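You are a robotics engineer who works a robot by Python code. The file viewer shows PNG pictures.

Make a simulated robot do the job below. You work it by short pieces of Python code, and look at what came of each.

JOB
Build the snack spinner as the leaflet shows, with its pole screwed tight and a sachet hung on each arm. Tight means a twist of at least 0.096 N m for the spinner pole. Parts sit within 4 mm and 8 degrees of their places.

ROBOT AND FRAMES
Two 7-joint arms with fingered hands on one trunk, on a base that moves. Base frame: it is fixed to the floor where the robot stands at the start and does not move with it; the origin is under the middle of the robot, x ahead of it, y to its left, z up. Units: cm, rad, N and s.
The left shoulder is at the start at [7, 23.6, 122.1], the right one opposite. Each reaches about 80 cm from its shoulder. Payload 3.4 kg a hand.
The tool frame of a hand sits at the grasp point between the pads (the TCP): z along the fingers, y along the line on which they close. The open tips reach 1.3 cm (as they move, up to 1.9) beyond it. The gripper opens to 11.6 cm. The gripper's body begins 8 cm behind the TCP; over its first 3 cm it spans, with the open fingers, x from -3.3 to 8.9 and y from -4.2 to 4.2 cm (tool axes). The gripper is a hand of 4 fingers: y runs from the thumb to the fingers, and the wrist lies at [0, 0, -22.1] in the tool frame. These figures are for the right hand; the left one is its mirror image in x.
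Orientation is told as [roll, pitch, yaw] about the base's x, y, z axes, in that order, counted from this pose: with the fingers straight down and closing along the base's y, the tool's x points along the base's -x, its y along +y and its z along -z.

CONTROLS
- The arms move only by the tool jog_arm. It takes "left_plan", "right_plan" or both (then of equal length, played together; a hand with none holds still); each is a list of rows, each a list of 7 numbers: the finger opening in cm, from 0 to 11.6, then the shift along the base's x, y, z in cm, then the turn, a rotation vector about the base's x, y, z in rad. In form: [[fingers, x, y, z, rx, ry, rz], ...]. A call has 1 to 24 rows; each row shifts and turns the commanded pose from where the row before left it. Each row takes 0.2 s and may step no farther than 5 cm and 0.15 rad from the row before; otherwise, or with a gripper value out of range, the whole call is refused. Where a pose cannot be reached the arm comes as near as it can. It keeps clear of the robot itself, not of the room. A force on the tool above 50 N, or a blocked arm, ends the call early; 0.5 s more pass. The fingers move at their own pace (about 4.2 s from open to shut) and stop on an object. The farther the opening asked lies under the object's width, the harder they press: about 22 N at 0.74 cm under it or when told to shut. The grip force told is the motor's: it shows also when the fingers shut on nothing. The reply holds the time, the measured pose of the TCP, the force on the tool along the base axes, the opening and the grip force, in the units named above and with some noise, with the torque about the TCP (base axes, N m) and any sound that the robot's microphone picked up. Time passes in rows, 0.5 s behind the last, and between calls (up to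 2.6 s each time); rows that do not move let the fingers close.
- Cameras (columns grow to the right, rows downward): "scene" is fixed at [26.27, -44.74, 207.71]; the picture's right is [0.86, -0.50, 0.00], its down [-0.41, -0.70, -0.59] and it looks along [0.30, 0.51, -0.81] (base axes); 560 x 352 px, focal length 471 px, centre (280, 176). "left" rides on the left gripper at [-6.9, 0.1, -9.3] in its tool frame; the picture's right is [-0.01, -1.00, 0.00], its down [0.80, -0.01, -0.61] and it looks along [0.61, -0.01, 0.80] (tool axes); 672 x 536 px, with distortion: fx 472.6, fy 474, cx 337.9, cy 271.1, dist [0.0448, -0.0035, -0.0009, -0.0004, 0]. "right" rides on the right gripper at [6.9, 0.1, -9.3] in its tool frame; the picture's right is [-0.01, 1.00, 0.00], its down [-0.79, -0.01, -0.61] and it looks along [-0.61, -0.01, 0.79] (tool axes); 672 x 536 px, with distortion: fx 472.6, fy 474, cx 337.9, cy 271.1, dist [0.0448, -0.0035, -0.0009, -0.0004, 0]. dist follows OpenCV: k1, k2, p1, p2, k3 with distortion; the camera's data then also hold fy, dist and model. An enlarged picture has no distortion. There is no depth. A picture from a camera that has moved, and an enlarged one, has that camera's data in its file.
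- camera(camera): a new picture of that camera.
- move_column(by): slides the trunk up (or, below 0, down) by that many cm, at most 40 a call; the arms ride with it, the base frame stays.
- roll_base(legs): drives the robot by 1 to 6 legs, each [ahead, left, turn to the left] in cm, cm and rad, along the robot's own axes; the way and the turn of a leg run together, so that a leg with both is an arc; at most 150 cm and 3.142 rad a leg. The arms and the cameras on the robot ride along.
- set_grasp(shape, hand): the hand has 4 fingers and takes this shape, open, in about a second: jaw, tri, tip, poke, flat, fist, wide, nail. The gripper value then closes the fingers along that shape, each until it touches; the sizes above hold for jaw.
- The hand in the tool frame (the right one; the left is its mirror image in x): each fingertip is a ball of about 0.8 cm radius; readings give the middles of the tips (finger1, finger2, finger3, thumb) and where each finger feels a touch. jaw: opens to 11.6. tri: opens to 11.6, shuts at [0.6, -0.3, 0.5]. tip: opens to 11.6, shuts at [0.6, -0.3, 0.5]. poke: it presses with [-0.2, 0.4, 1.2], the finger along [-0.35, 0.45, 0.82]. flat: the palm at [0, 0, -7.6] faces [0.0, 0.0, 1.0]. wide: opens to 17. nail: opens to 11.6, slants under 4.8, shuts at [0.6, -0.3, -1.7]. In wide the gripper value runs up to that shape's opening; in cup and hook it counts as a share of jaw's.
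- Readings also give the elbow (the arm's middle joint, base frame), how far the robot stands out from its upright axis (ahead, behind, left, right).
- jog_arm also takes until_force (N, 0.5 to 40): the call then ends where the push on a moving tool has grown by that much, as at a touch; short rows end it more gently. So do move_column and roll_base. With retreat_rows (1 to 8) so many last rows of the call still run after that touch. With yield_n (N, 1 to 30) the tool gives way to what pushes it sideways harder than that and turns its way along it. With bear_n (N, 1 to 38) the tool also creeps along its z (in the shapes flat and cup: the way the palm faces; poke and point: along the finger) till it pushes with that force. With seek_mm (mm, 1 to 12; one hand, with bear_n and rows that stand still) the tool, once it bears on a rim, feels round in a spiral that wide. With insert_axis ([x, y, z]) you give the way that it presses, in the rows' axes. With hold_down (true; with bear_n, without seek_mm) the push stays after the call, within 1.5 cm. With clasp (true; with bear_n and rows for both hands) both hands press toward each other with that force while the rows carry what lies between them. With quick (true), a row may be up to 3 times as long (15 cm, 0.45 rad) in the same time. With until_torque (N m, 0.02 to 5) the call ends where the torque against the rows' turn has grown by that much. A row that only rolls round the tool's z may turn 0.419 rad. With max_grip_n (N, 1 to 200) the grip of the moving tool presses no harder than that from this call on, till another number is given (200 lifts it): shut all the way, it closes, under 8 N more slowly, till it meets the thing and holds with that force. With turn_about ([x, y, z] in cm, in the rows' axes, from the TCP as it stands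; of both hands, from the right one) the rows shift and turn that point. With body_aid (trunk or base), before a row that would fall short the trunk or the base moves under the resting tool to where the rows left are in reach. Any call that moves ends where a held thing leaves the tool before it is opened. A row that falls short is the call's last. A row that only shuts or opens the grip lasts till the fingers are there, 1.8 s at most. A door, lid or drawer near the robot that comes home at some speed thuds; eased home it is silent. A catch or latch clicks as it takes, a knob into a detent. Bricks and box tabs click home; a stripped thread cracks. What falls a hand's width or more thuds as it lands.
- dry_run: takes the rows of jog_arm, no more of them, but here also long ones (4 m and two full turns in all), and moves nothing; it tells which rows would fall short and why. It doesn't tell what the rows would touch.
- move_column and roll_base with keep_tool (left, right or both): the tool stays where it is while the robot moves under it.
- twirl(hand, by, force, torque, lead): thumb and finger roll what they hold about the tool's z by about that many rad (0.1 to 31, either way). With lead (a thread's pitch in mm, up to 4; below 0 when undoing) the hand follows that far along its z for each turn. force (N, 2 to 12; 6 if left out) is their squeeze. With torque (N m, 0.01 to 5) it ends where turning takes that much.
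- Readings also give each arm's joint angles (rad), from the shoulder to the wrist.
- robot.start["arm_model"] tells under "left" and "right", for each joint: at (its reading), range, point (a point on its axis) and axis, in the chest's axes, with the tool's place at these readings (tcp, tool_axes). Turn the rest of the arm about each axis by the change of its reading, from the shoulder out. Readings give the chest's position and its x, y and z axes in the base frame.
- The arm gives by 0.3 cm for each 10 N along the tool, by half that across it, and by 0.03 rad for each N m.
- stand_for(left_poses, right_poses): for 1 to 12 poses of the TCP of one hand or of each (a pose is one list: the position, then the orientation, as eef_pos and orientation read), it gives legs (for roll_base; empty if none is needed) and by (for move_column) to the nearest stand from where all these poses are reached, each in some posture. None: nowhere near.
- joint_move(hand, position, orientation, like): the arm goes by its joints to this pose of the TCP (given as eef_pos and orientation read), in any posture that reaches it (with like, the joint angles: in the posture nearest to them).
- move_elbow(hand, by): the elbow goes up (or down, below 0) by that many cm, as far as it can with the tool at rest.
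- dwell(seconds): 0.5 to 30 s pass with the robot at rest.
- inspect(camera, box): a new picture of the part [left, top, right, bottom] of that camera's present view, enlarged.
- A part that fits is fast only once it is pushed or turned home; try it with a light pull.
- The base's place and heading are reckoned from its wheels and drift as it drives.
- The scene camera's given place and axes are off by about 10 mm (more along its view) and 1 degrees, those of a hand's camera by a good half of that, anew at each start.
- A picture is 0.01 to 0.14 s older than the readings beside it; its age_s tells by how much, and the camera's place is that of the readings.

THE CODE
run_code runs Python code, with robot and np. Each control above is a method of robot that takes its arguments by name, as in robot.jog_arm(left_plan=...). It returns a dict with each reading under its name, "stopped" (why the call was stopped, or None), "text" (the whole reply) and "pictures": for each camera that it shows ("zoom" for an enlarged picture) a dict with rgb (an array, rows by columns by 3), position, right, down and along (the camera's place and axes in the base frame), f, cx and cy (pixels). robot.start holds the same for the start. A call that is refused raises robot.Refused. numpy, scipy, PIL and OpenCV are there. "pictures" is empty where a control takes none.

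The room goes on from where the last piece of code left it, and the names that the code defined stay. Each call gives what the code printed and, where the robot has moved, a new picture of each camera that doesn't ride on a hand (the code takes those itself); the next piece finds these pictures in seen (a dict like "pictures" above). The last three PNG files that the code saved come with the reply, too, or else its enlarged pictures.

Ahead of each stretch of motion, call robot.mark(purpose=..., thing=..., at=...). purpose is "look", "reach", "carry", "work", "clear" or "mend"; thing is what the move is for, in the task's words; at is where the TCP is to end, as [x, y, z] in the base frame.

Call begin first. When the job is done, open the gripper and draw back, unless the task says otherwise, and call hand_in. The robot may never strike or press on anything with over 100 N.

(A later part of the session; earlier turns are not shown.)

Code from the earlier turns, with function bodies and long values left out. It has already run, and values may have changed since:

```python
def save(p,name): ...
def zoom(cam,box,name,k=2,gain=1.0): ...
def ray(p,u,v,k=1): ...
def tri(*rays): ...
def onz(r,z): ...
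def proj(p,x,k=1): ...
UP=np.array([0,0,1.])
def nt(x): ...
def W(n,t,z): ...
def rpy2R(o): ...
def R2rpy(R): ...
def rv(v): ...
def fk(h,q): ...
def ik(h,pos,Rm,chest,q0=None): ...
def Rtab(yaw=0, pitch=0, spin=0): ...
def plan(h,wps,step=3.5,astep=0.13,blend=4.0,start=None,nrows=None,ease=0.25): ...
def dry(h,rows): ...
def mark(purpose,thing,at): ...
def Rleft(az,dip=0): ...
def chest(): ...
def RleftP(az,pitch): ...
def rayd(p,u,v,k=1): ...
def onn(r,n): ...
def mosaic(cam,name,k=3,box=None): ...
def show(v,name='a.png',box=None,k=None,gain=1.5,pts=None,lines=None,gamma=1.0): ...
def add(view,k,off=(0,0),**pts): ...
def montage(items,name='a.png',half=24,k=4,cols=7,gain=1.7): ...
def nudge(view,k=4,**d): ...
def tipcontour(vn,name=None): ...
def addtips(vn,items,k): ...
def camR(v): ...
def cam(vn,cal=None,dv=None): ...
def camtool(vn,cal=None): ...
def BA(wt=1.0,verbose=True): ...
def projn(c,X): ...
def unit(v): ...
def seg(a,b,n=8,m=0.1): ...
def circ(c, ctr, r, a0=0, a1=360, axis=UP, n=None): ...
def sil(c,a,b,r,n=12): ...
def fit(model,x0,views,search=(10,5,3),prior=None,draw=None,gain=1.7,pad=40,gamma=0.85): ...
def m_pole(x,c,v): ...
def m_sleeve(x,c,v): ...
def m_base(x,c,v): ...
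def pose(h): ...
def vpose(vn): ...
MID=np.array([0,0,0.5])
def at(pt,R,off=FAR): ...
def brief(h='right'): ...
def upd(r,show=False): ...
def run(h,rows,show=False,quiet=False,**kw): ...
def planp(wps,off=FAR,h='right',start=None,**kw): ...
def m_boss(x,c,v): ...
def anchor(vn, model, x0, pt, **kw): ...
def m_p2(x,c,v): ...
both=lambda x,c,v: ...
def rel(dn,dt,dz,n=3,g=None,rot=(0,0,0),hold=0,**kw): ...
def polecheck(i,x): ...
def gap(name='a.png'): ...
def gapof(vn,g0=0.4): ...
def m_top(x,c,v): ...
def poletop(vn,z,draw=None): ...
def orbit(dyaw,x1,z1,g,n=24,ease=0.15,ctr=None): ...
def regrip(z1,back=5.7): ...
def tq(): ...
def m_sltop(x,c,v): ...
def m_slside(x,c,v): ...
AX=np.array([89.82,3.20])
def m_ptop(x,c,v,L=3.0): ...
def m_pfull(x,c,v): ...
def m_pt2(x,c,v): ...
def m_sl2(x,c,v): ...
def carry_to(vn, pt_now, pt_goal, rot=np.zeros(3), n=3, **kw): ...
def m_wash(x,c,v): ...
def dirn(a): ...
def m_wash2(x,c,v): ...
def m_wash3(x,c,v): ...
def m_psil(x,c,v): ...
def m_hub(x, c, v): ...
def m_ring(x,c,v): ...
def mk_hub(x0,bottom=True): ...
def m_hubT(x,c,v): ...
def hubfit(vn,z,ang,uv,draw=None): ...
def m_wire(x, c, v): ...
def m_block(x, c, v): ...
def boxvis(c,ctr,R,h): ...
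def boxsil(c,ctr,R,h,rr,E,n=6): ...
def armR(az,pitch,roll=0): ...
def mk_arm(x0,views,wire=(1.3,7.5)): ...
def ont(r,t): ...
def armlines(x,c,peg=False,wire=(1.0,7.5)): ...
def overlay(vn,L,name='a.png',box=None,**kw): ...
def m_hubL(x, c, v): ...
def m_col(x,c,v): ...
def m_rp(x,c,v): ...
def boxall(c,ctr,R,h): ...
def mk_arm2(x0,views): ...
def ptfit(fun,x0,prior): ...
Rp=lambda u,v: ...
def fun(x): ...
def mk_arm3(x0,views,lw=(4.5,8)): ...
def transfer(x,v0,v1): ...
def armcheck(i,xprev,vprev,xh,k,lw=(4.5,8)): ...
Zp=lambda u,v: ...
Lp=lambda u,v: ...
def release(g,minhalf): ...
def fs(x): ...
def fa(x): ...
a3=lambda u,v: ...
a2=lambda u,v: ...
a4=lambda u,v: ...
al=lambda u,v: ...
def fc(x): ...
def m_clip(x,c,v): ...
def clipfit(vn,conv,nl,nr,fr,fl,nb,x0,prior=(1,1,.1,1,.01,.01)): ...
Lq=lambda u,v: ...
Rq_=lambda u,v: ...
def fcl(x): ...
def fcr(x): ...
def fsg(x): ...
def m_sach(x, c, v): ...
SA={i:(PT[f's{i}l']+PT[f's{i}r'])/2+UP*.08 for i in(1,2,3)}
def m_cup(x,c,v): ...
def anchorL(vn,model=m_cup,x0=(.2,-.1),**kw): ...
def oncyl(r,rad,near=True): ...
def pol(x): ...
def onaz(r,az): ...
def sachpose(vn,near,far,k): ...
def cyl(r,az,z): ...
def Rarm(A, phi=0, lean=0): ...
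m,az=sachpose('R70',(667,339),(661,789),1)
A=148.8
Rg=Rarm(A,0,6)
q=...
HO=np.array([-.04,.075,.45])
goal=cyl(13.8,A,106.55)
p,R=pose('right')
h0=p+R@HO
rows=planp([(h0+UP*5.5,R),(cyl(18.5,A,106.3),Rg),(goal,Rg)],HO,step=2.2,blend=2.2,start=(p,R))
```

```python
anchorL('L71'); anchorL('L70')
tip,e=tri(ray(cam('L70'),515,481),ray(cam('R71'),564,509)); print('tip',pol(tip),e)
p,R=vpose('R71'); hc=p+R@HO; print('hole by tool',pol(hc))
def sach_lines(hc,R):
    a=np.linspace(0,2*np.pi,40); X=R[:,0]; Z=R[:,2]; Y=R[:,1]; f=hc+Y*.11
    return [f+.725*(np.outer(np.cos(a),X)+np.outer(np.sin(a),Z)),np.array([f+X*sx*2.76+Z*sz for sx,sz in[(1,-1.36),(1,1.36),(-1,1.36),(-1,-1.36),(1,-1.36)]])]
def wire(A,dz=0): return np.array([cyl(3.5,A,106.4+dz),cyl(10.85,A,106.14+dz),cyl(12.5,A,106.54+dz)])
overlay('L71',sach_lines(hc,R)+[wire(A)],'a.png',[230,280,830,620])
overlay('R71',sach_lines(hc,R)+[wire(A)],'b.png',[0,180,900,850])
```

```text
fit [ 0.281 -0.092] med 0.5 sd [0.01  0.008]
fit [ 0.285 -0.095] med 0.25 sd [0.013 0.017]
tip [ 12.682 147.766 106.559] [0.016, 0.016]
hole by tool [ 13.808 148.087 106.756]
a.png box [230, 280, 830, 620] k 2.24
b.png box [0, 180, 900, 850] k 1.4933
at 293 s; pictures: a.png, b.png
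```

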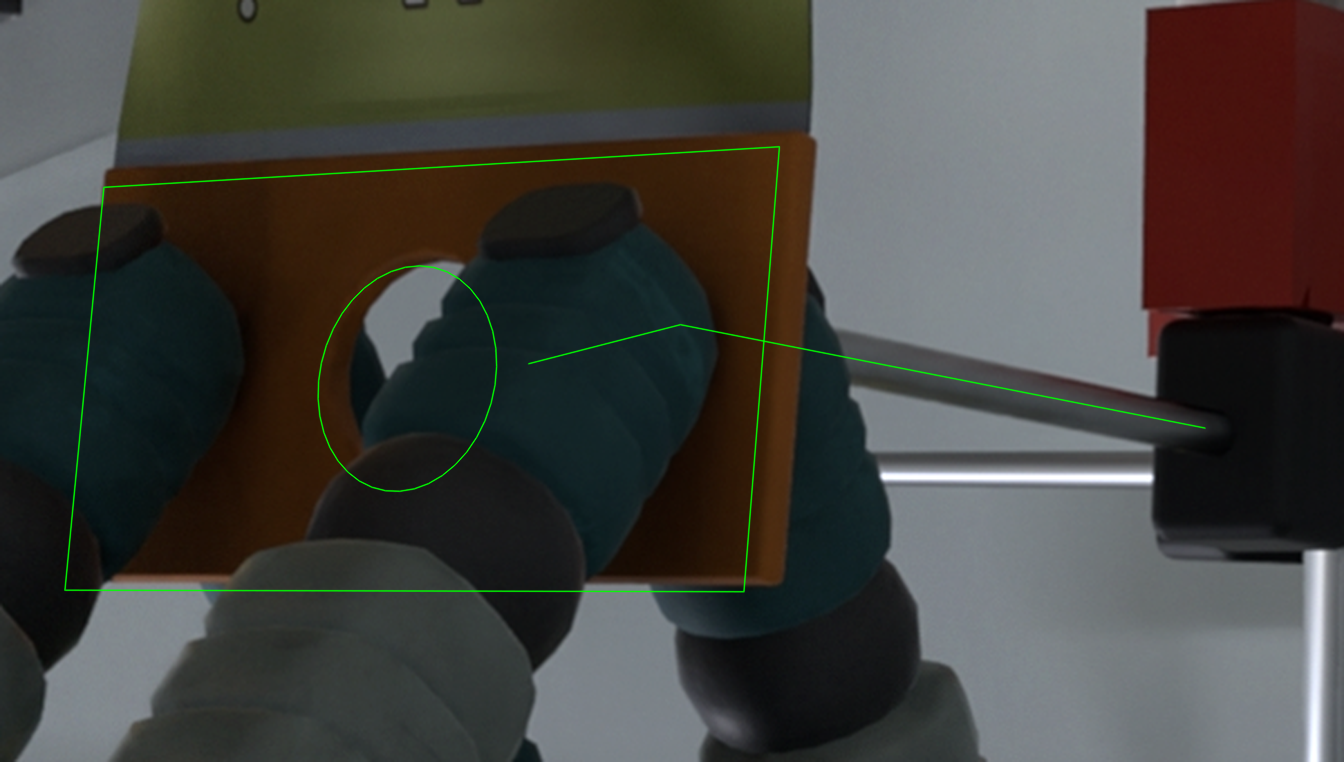

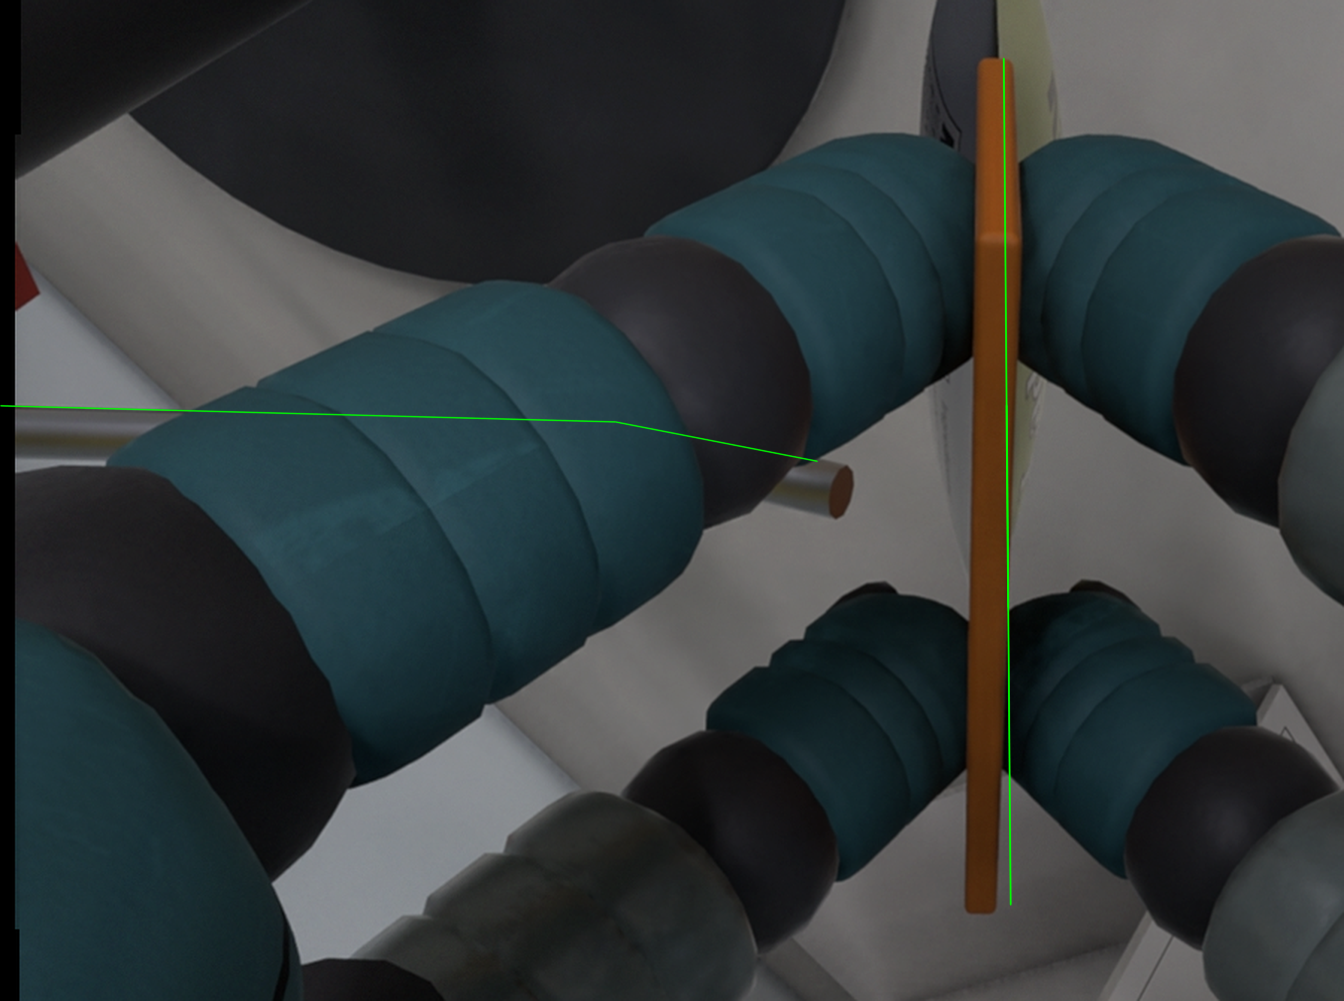

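```python
c=cam('L71'); p,R=vpose('R71')
def ontool(uv,x,k=.8121):
    o,d=ray(c,*uv,k); o2=R.T@(o-p); d2=R.T@d; return o2+d2*(x-o2[0])/d2[0]
for nm,uv,x in[('knuckle in',(561,603),-3),('knuckle in edge',(583,603),-3),('knuckle out',(301,581),-3),('palm edge',(540,900),-2.5),('base in',(480,845),-1.9),('base out',(270,880),-1.9),('box',(572,965),-4),('box2',(425,960),-4),('hdr top corner',(467,438),-2.8)]:
    print(nm,ontool(uv,x))
mosaic('left','L72',2); show('L72','a.png')
```

```text
knuckle in [-3.    -3.106 -3.417]
knuckle in edge [-3.    -3.877 -3.385]
knuckle out [-3.     3.889 -3.399]
palm edge [-2.5   -3.919 -8.861]
base in [-1.9   -2.716 -7.832]
base out [-1.9    2.736 -7.837]
box [-4.    -2.698 -9.588]
box2 [-4.     1.579 -8.839]
hdr top corner [-2.8   -0.099 -0.806]
a.png box [0, 0, 1344, 1072] k 1.0
at 293 s; pictures: a.png
```

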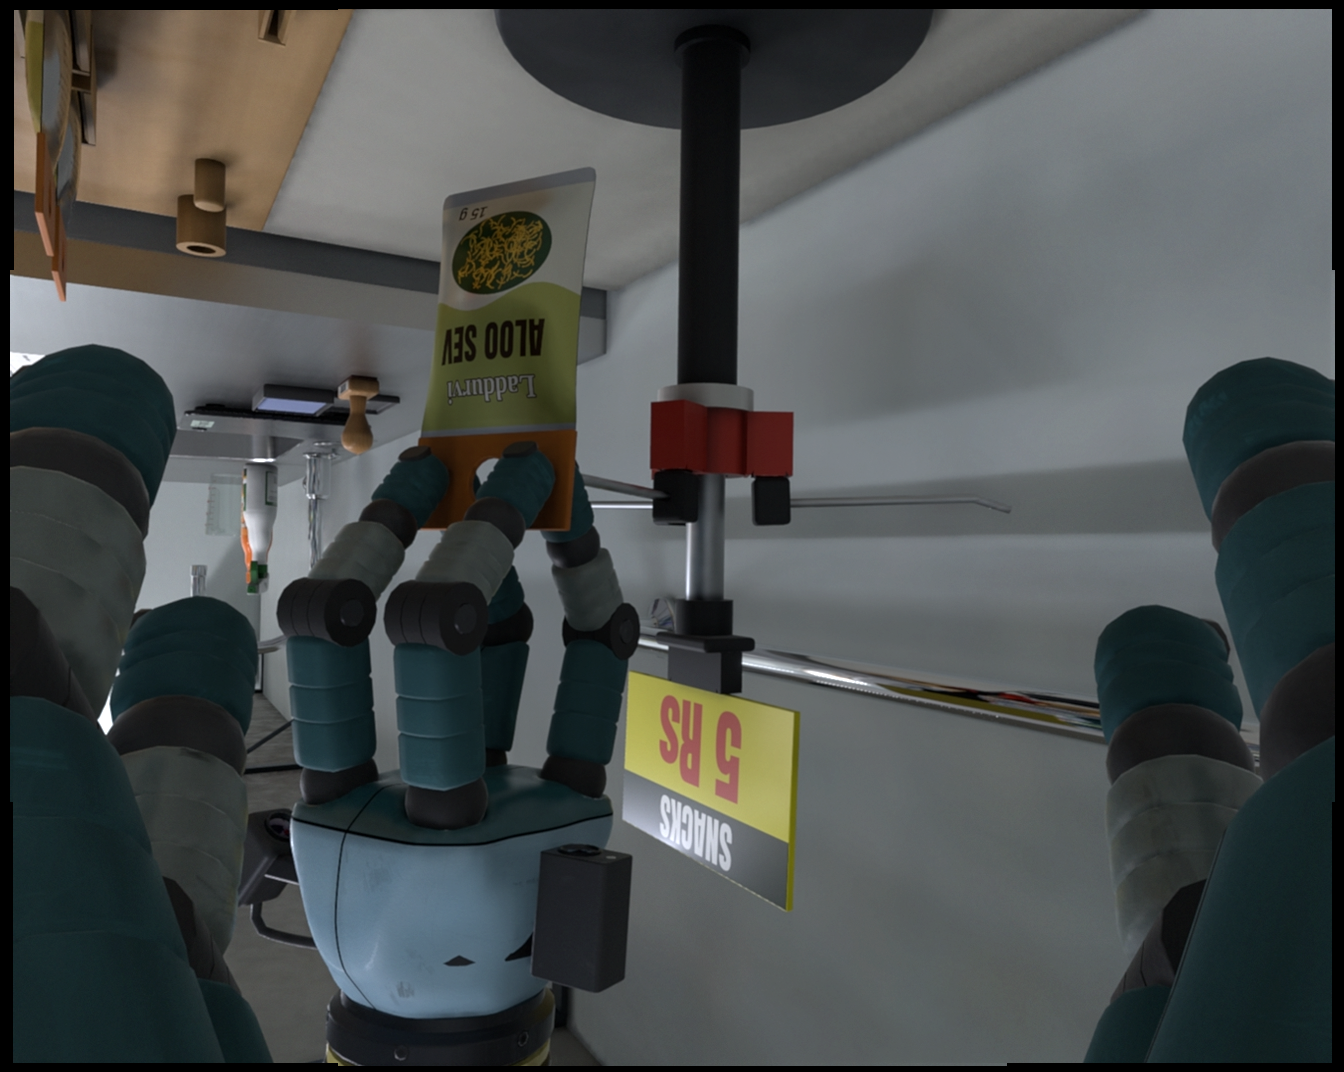

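```python
HO=np.array([-.04,.05,.5]); A=147.9
Rg=Rarm(A,0,6)
goal=cyl(7.45,A,105.93)
mark('carry','sachet',at(goal,Rg,HO))
rows=planp([(cyl(12.6,A,106.52),Rg),(cyl(10.9,A,106.14),Rg),(cyl(8.3,A,106.15),Rg),(goal,Rg)],HO,step=.6,blend=.6,start=vpose('R71'),ease=.15)
print(len(rows))
run('right',rows,until_force=4)
mosaic('left','L73',4,[200,130,530,460]); show('L73','a.png')
mosaic('right','R73',2); show('R73','b.png')
```

```text
13
right t 296.0 nt [ 83.36   7.09 106.4 ] rpy [-0.105, -0.005, 1.279] F [0.1, 0.0, -0.9] mean None Tq [0.03, -0.02, -0.01] w 0.0 gf 9.9 q [1.19, 0.613, -1.325, 1.527, -1.986, 1.557, 1.421] 
   tips [[1.86, 0.71, 0.43], [-1.91, 0.76, 0.36], [-1.83, -0.7, 0.47], [1.88, -0.61, 0.46]] touch [[1.88, 0.15, 0.37], [-1.83, 0.11, 0.38], [-1.81, -0.11, 0.44], [1.95, -0.03, 0.4]]
a.png box [0, 0, 1320, 1320] k 0.8121
b.png box [0, 0, 1344, 1072] k 1.0
at 296 s; pictures: scene, a.png, b.png
```

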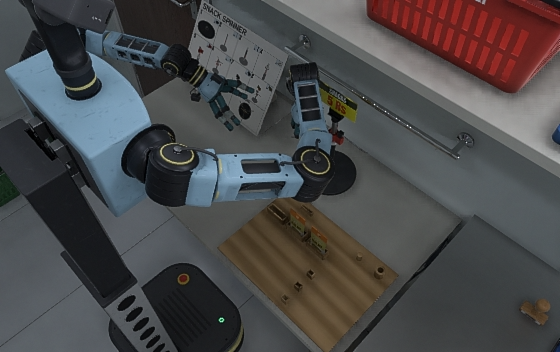

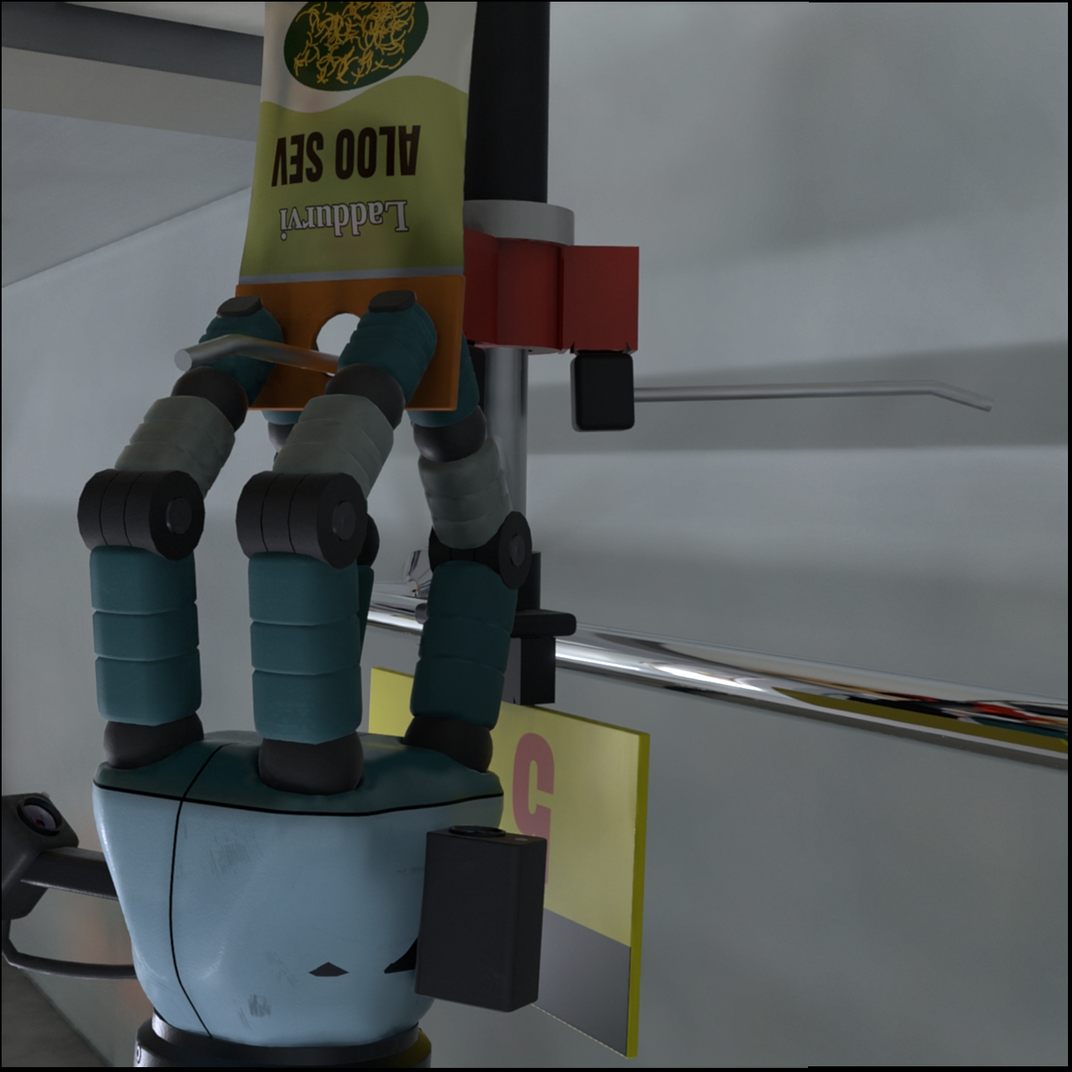

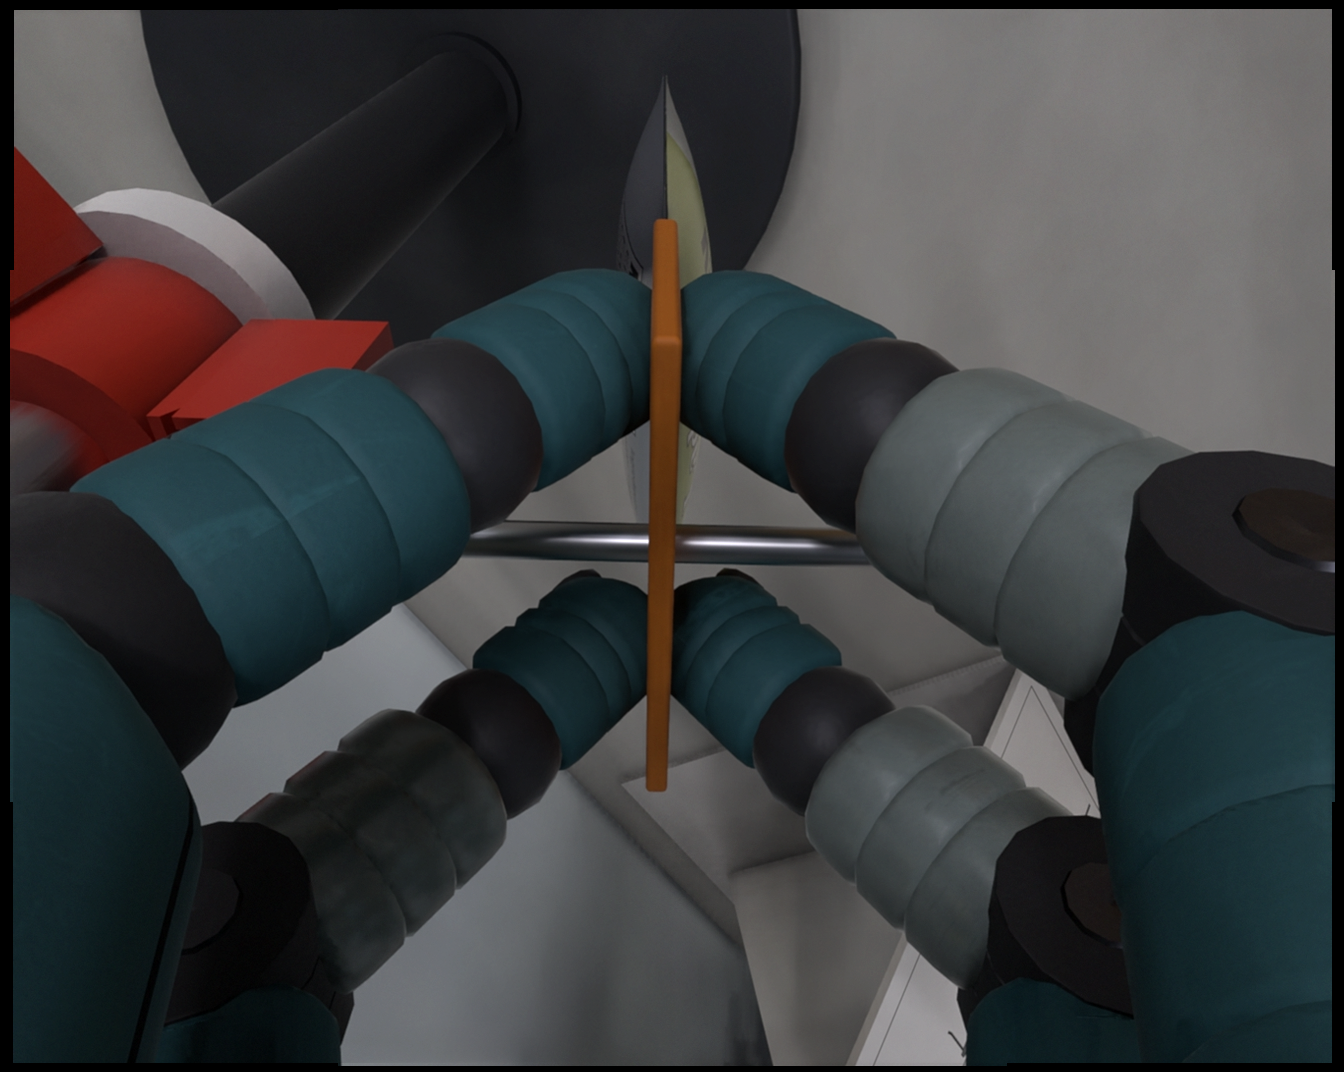

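```python
p,R=vpose('R73'); print(pol(p+R@HO))
mark('clear','sachet',p-R[:,2]*4)
release(2.4,1.6)
mosaic('left','L74',4,[200,130,530,460]); show('L74','a.png')
mosaic('right','R74',2); show('R74','b.png')
```

```text
[  7.458 148.417 105.931]
right t 297.2 nt [ 83.37   7.08 106.41] rpy [-0.105, -0.005, 1.279] F [-0.2, 0.5, -0.3] mean [-0.2, 0.06, -0.01] Tq [0.01, -0.01, 0.01] w 2.38 gf 0.0 q [1.19, 0.613, -1.325, 1.527, -1.988, 1.555, 1.421] 
   tips [[1.89, 1.96, 0.49], [-1.83, 2.0, 0.35], [-1.9, -1.97, 0.45], [1.88, -1.97, 0.44]] touch None
a.png box [0, 0, 1320, 1320] k 0.8121
b.png box [0, 0, 1344, 1072] k 1.0
at 298 s; pictures: scene, a.png, b.png
```

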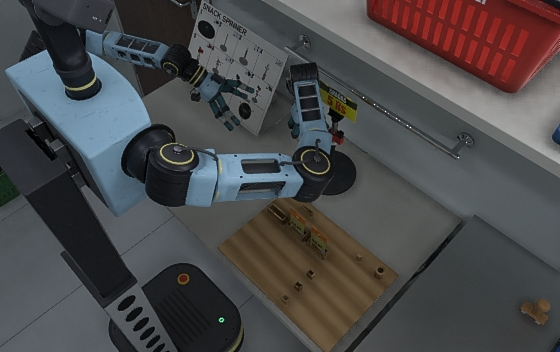

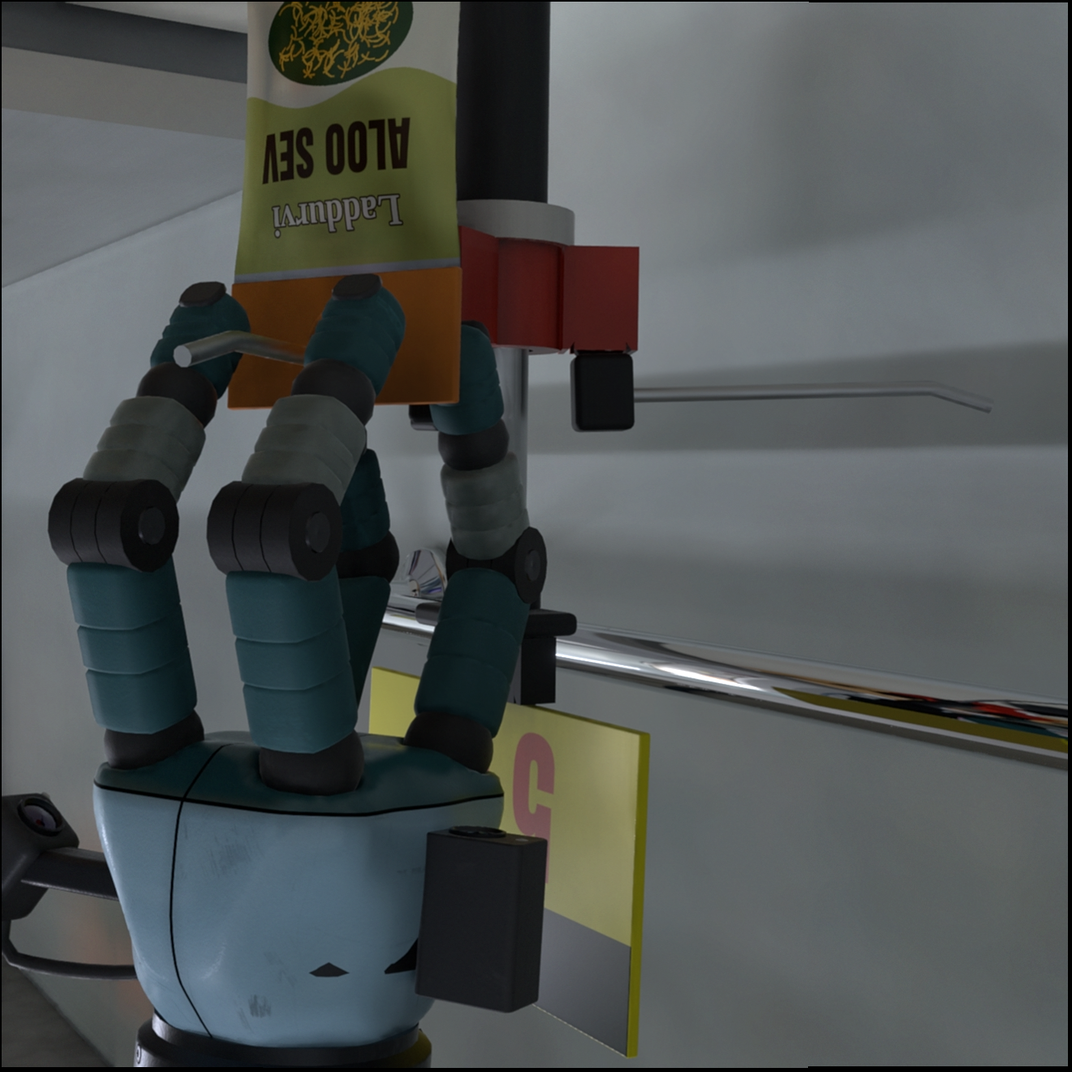

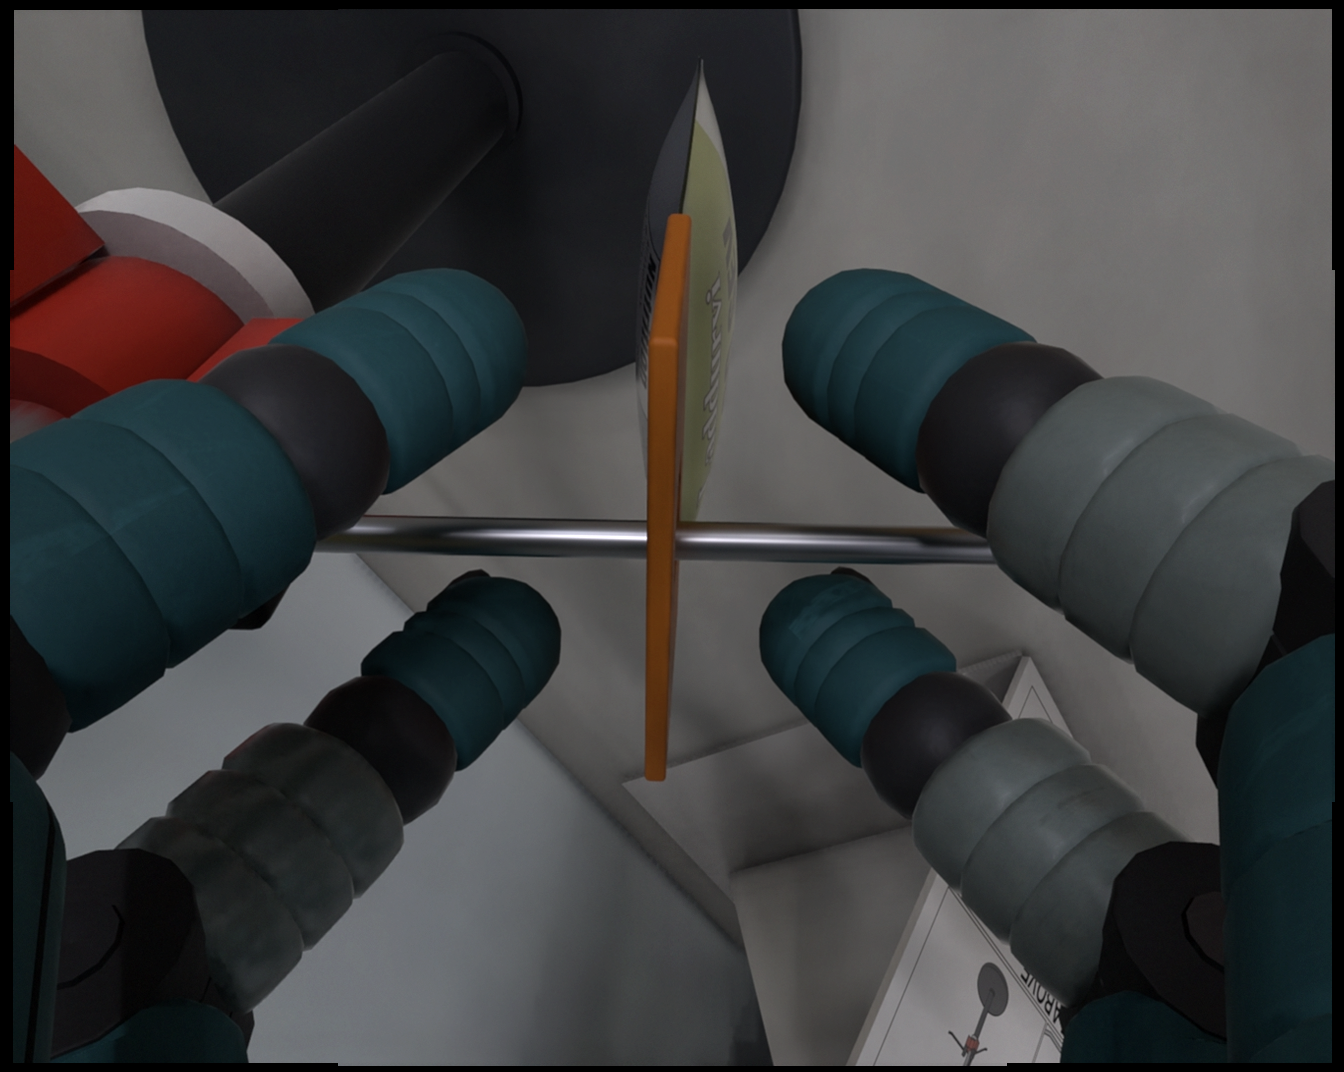

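```python
p,R=vpose('R74'); m0=p+R@MID; R9=Rtab(89.3)
goal=SA[3]+UP*2; print(nt(goal))
rows=planp([(m0-R[:,2]*4.2,R),(W(76.5,1.0,109.3),Rarm(158,0,4)),(goal+UP*3,R9),(goal,R9)],MID,step=2.6,blend=1.6,start=(p,R))
q=p.copy()
for r_ in rows: q=q+r_[1:4]; print(nt(q).round(1))
dry('right',rows)
mark('reach','sachet',at(goal,R9,MID))
run('right',rows)
mosaic('left','L75',2); show('L75','a.png')
mosaic('right','R75',3,[224,0,448,400]); show('R75','b.png')
```

```text
[ 66.252 -13.346  99.199]
[ 83.4   7.1 106.7]
[ 83.3   7.1 107.5]
[ 83.2   7.2 108.8]
[ 82.8   7.  110.2]
[ 81.4   5.7 110.4]
[ 79.6   4.  110.2]
[ 77.8   2.3 110. ]
[ 76.2   0.5 109.5]
[ 74.8  -1.3 108.6]
[ 73.5  -3.2 107.7]
[ 72.1  -5.1 106.8]
[ 70.8  -7.  105.9]
[ 69.5  -8.8 104.9]
[ 68.1 -10.7 104. ]
[ 66.9 -12.5 103.1]
[ 66.3 -13.3 101.9]
[ 66.3 -13.3 100.7]
[ 66.3 -13.3 100. ]
[ 66.3 -13.3  99.7]
every row is in reach
right fingertips at the last pose, as now bent (base frame): [[66.0, 1.8, 99.1], [65.0, 5.5, 99.2], [68.9, 6.5, 99.2], [69.8, 2.8, 99.1]]
right t 301.7 nt [ 66.15 -13.48  99.64] rpy [0.001, 0.001, 1.819] F [0.2, 0.4, 0.2] mean None Tq [0.04, 0.0, -0.02] w 2.38 gf 0.1 q [0.873, 1.466, -1.354, 2.012, -1.855, 1.173, 0.6] 
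   tips [[1.89, 1.96, 0.49], [-1.83, 2.0, 0.35], [-1.9, -1.97, 0.45], [1.88, -1.97, 0.44]] touch None
a.png box [0, 0, 1344, 1072] k 1.0
b.png box [0, 0, 672, 1200] k 0.8933
at 302 s; pictures: scene, a.png, b.png
```

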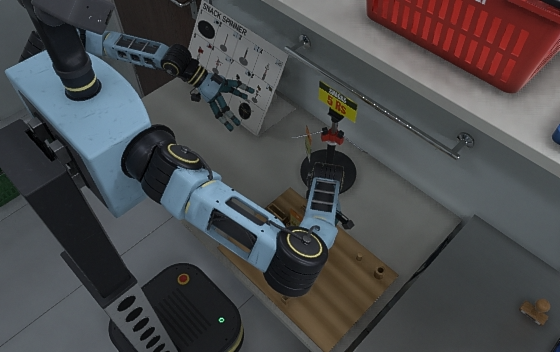

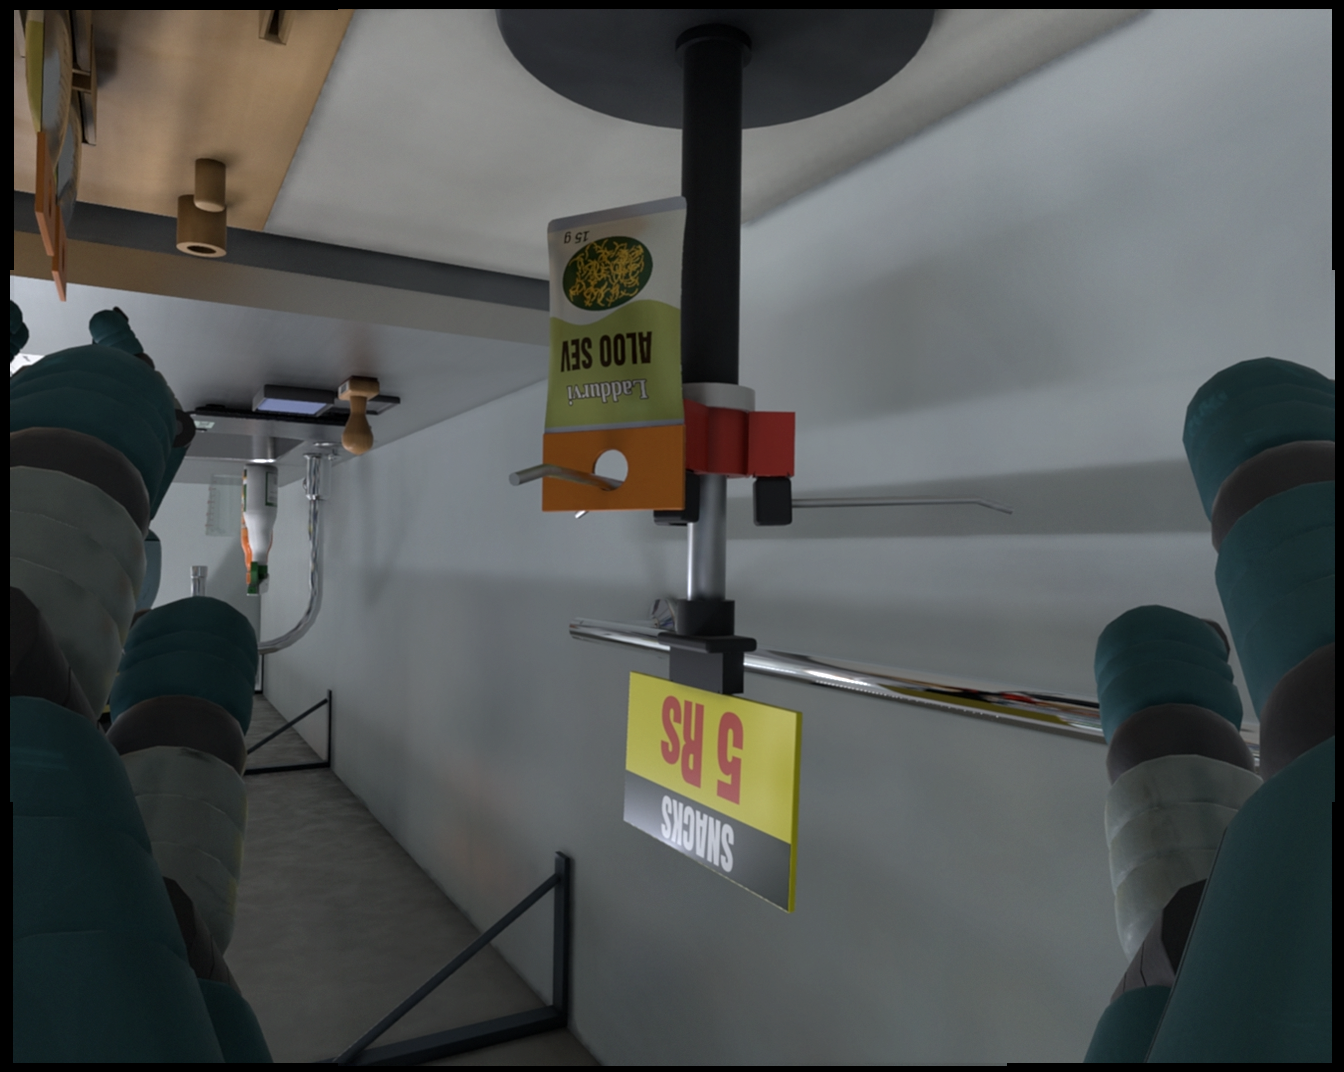

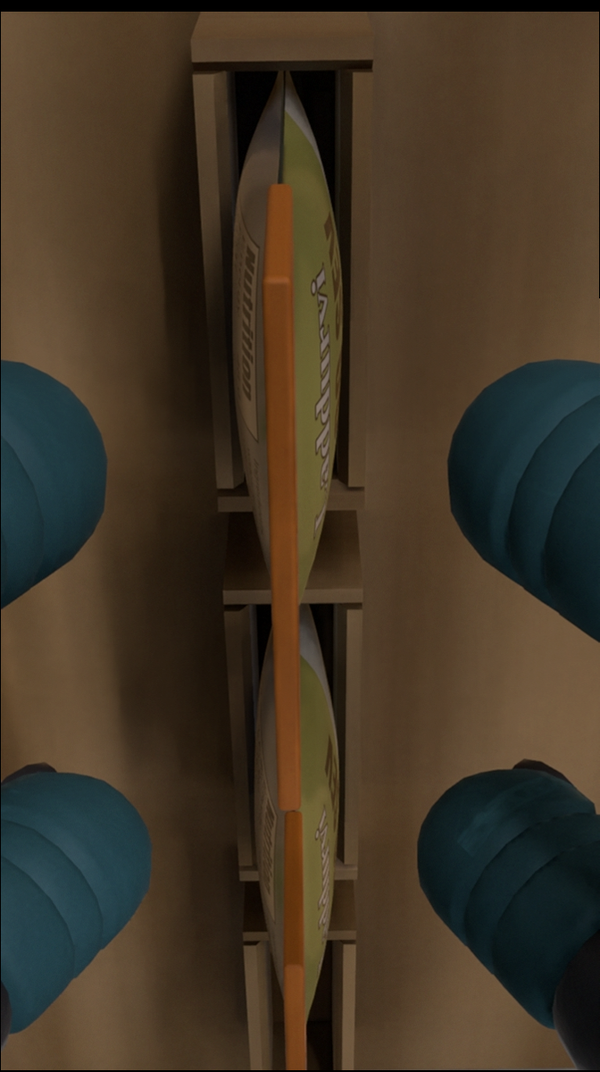

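```python
m,az=sachpose('R75',(277,281),(289,809),.8933); print(nt(m),az)
Rg=Rtab(az); goal=m-UP*1.42
assert abs(m[2]-97.2)<.3 and abs(az-90)<4
mark('reach','sachet',at(goal,Rg,MID))
rows=planp([(goal,Rg,1.8)],MID,step=1.2,start=vpose('R75'))
run('right',rows,quiet=True)
run('right',[[0,0,0,0,0,0,0]]*2,max_grip_n=10)
mosaic('right','R76',2); show('R76','b.png')
mosaic('scene','S76',6,[280,80,400,180]); show('S76','a.png')
```

```text
[ 66.182 -13.182  97.27 ] 89.53745184604152
right t 304.4 nt [ 66.22 -13.34  96.34] rpy [0.001, 0.001, 1.819] F [-0.4, 1.1, 1.2] mean [-0.05, -0.11, 0.31] Tq [-0.02, -0.01, 0.01] w 0.0 gf 10.3 q [0.826, 1.407, -1.384, 1.944, -1.906, 1.11, 0.609] 
   tips [[1.87, 0.7, 0.51], [-1.92, 0.69, 0.42], [-1.9, -0.68, 0.47], [1.86, -0.62, 0.39]] touch [[1.96, 0.16, 0.5], [-1.79, 0.1, 0.39], [-1.91, -0.1, 0.44], [1.88, -0.08, 0.36]]
b.png box [0, 0, 1344, 1072] k 1.0
a.png box [0, 0, 720, 600] k 1.7867
at 304 s; pictures: scene, b.png, a.png
```

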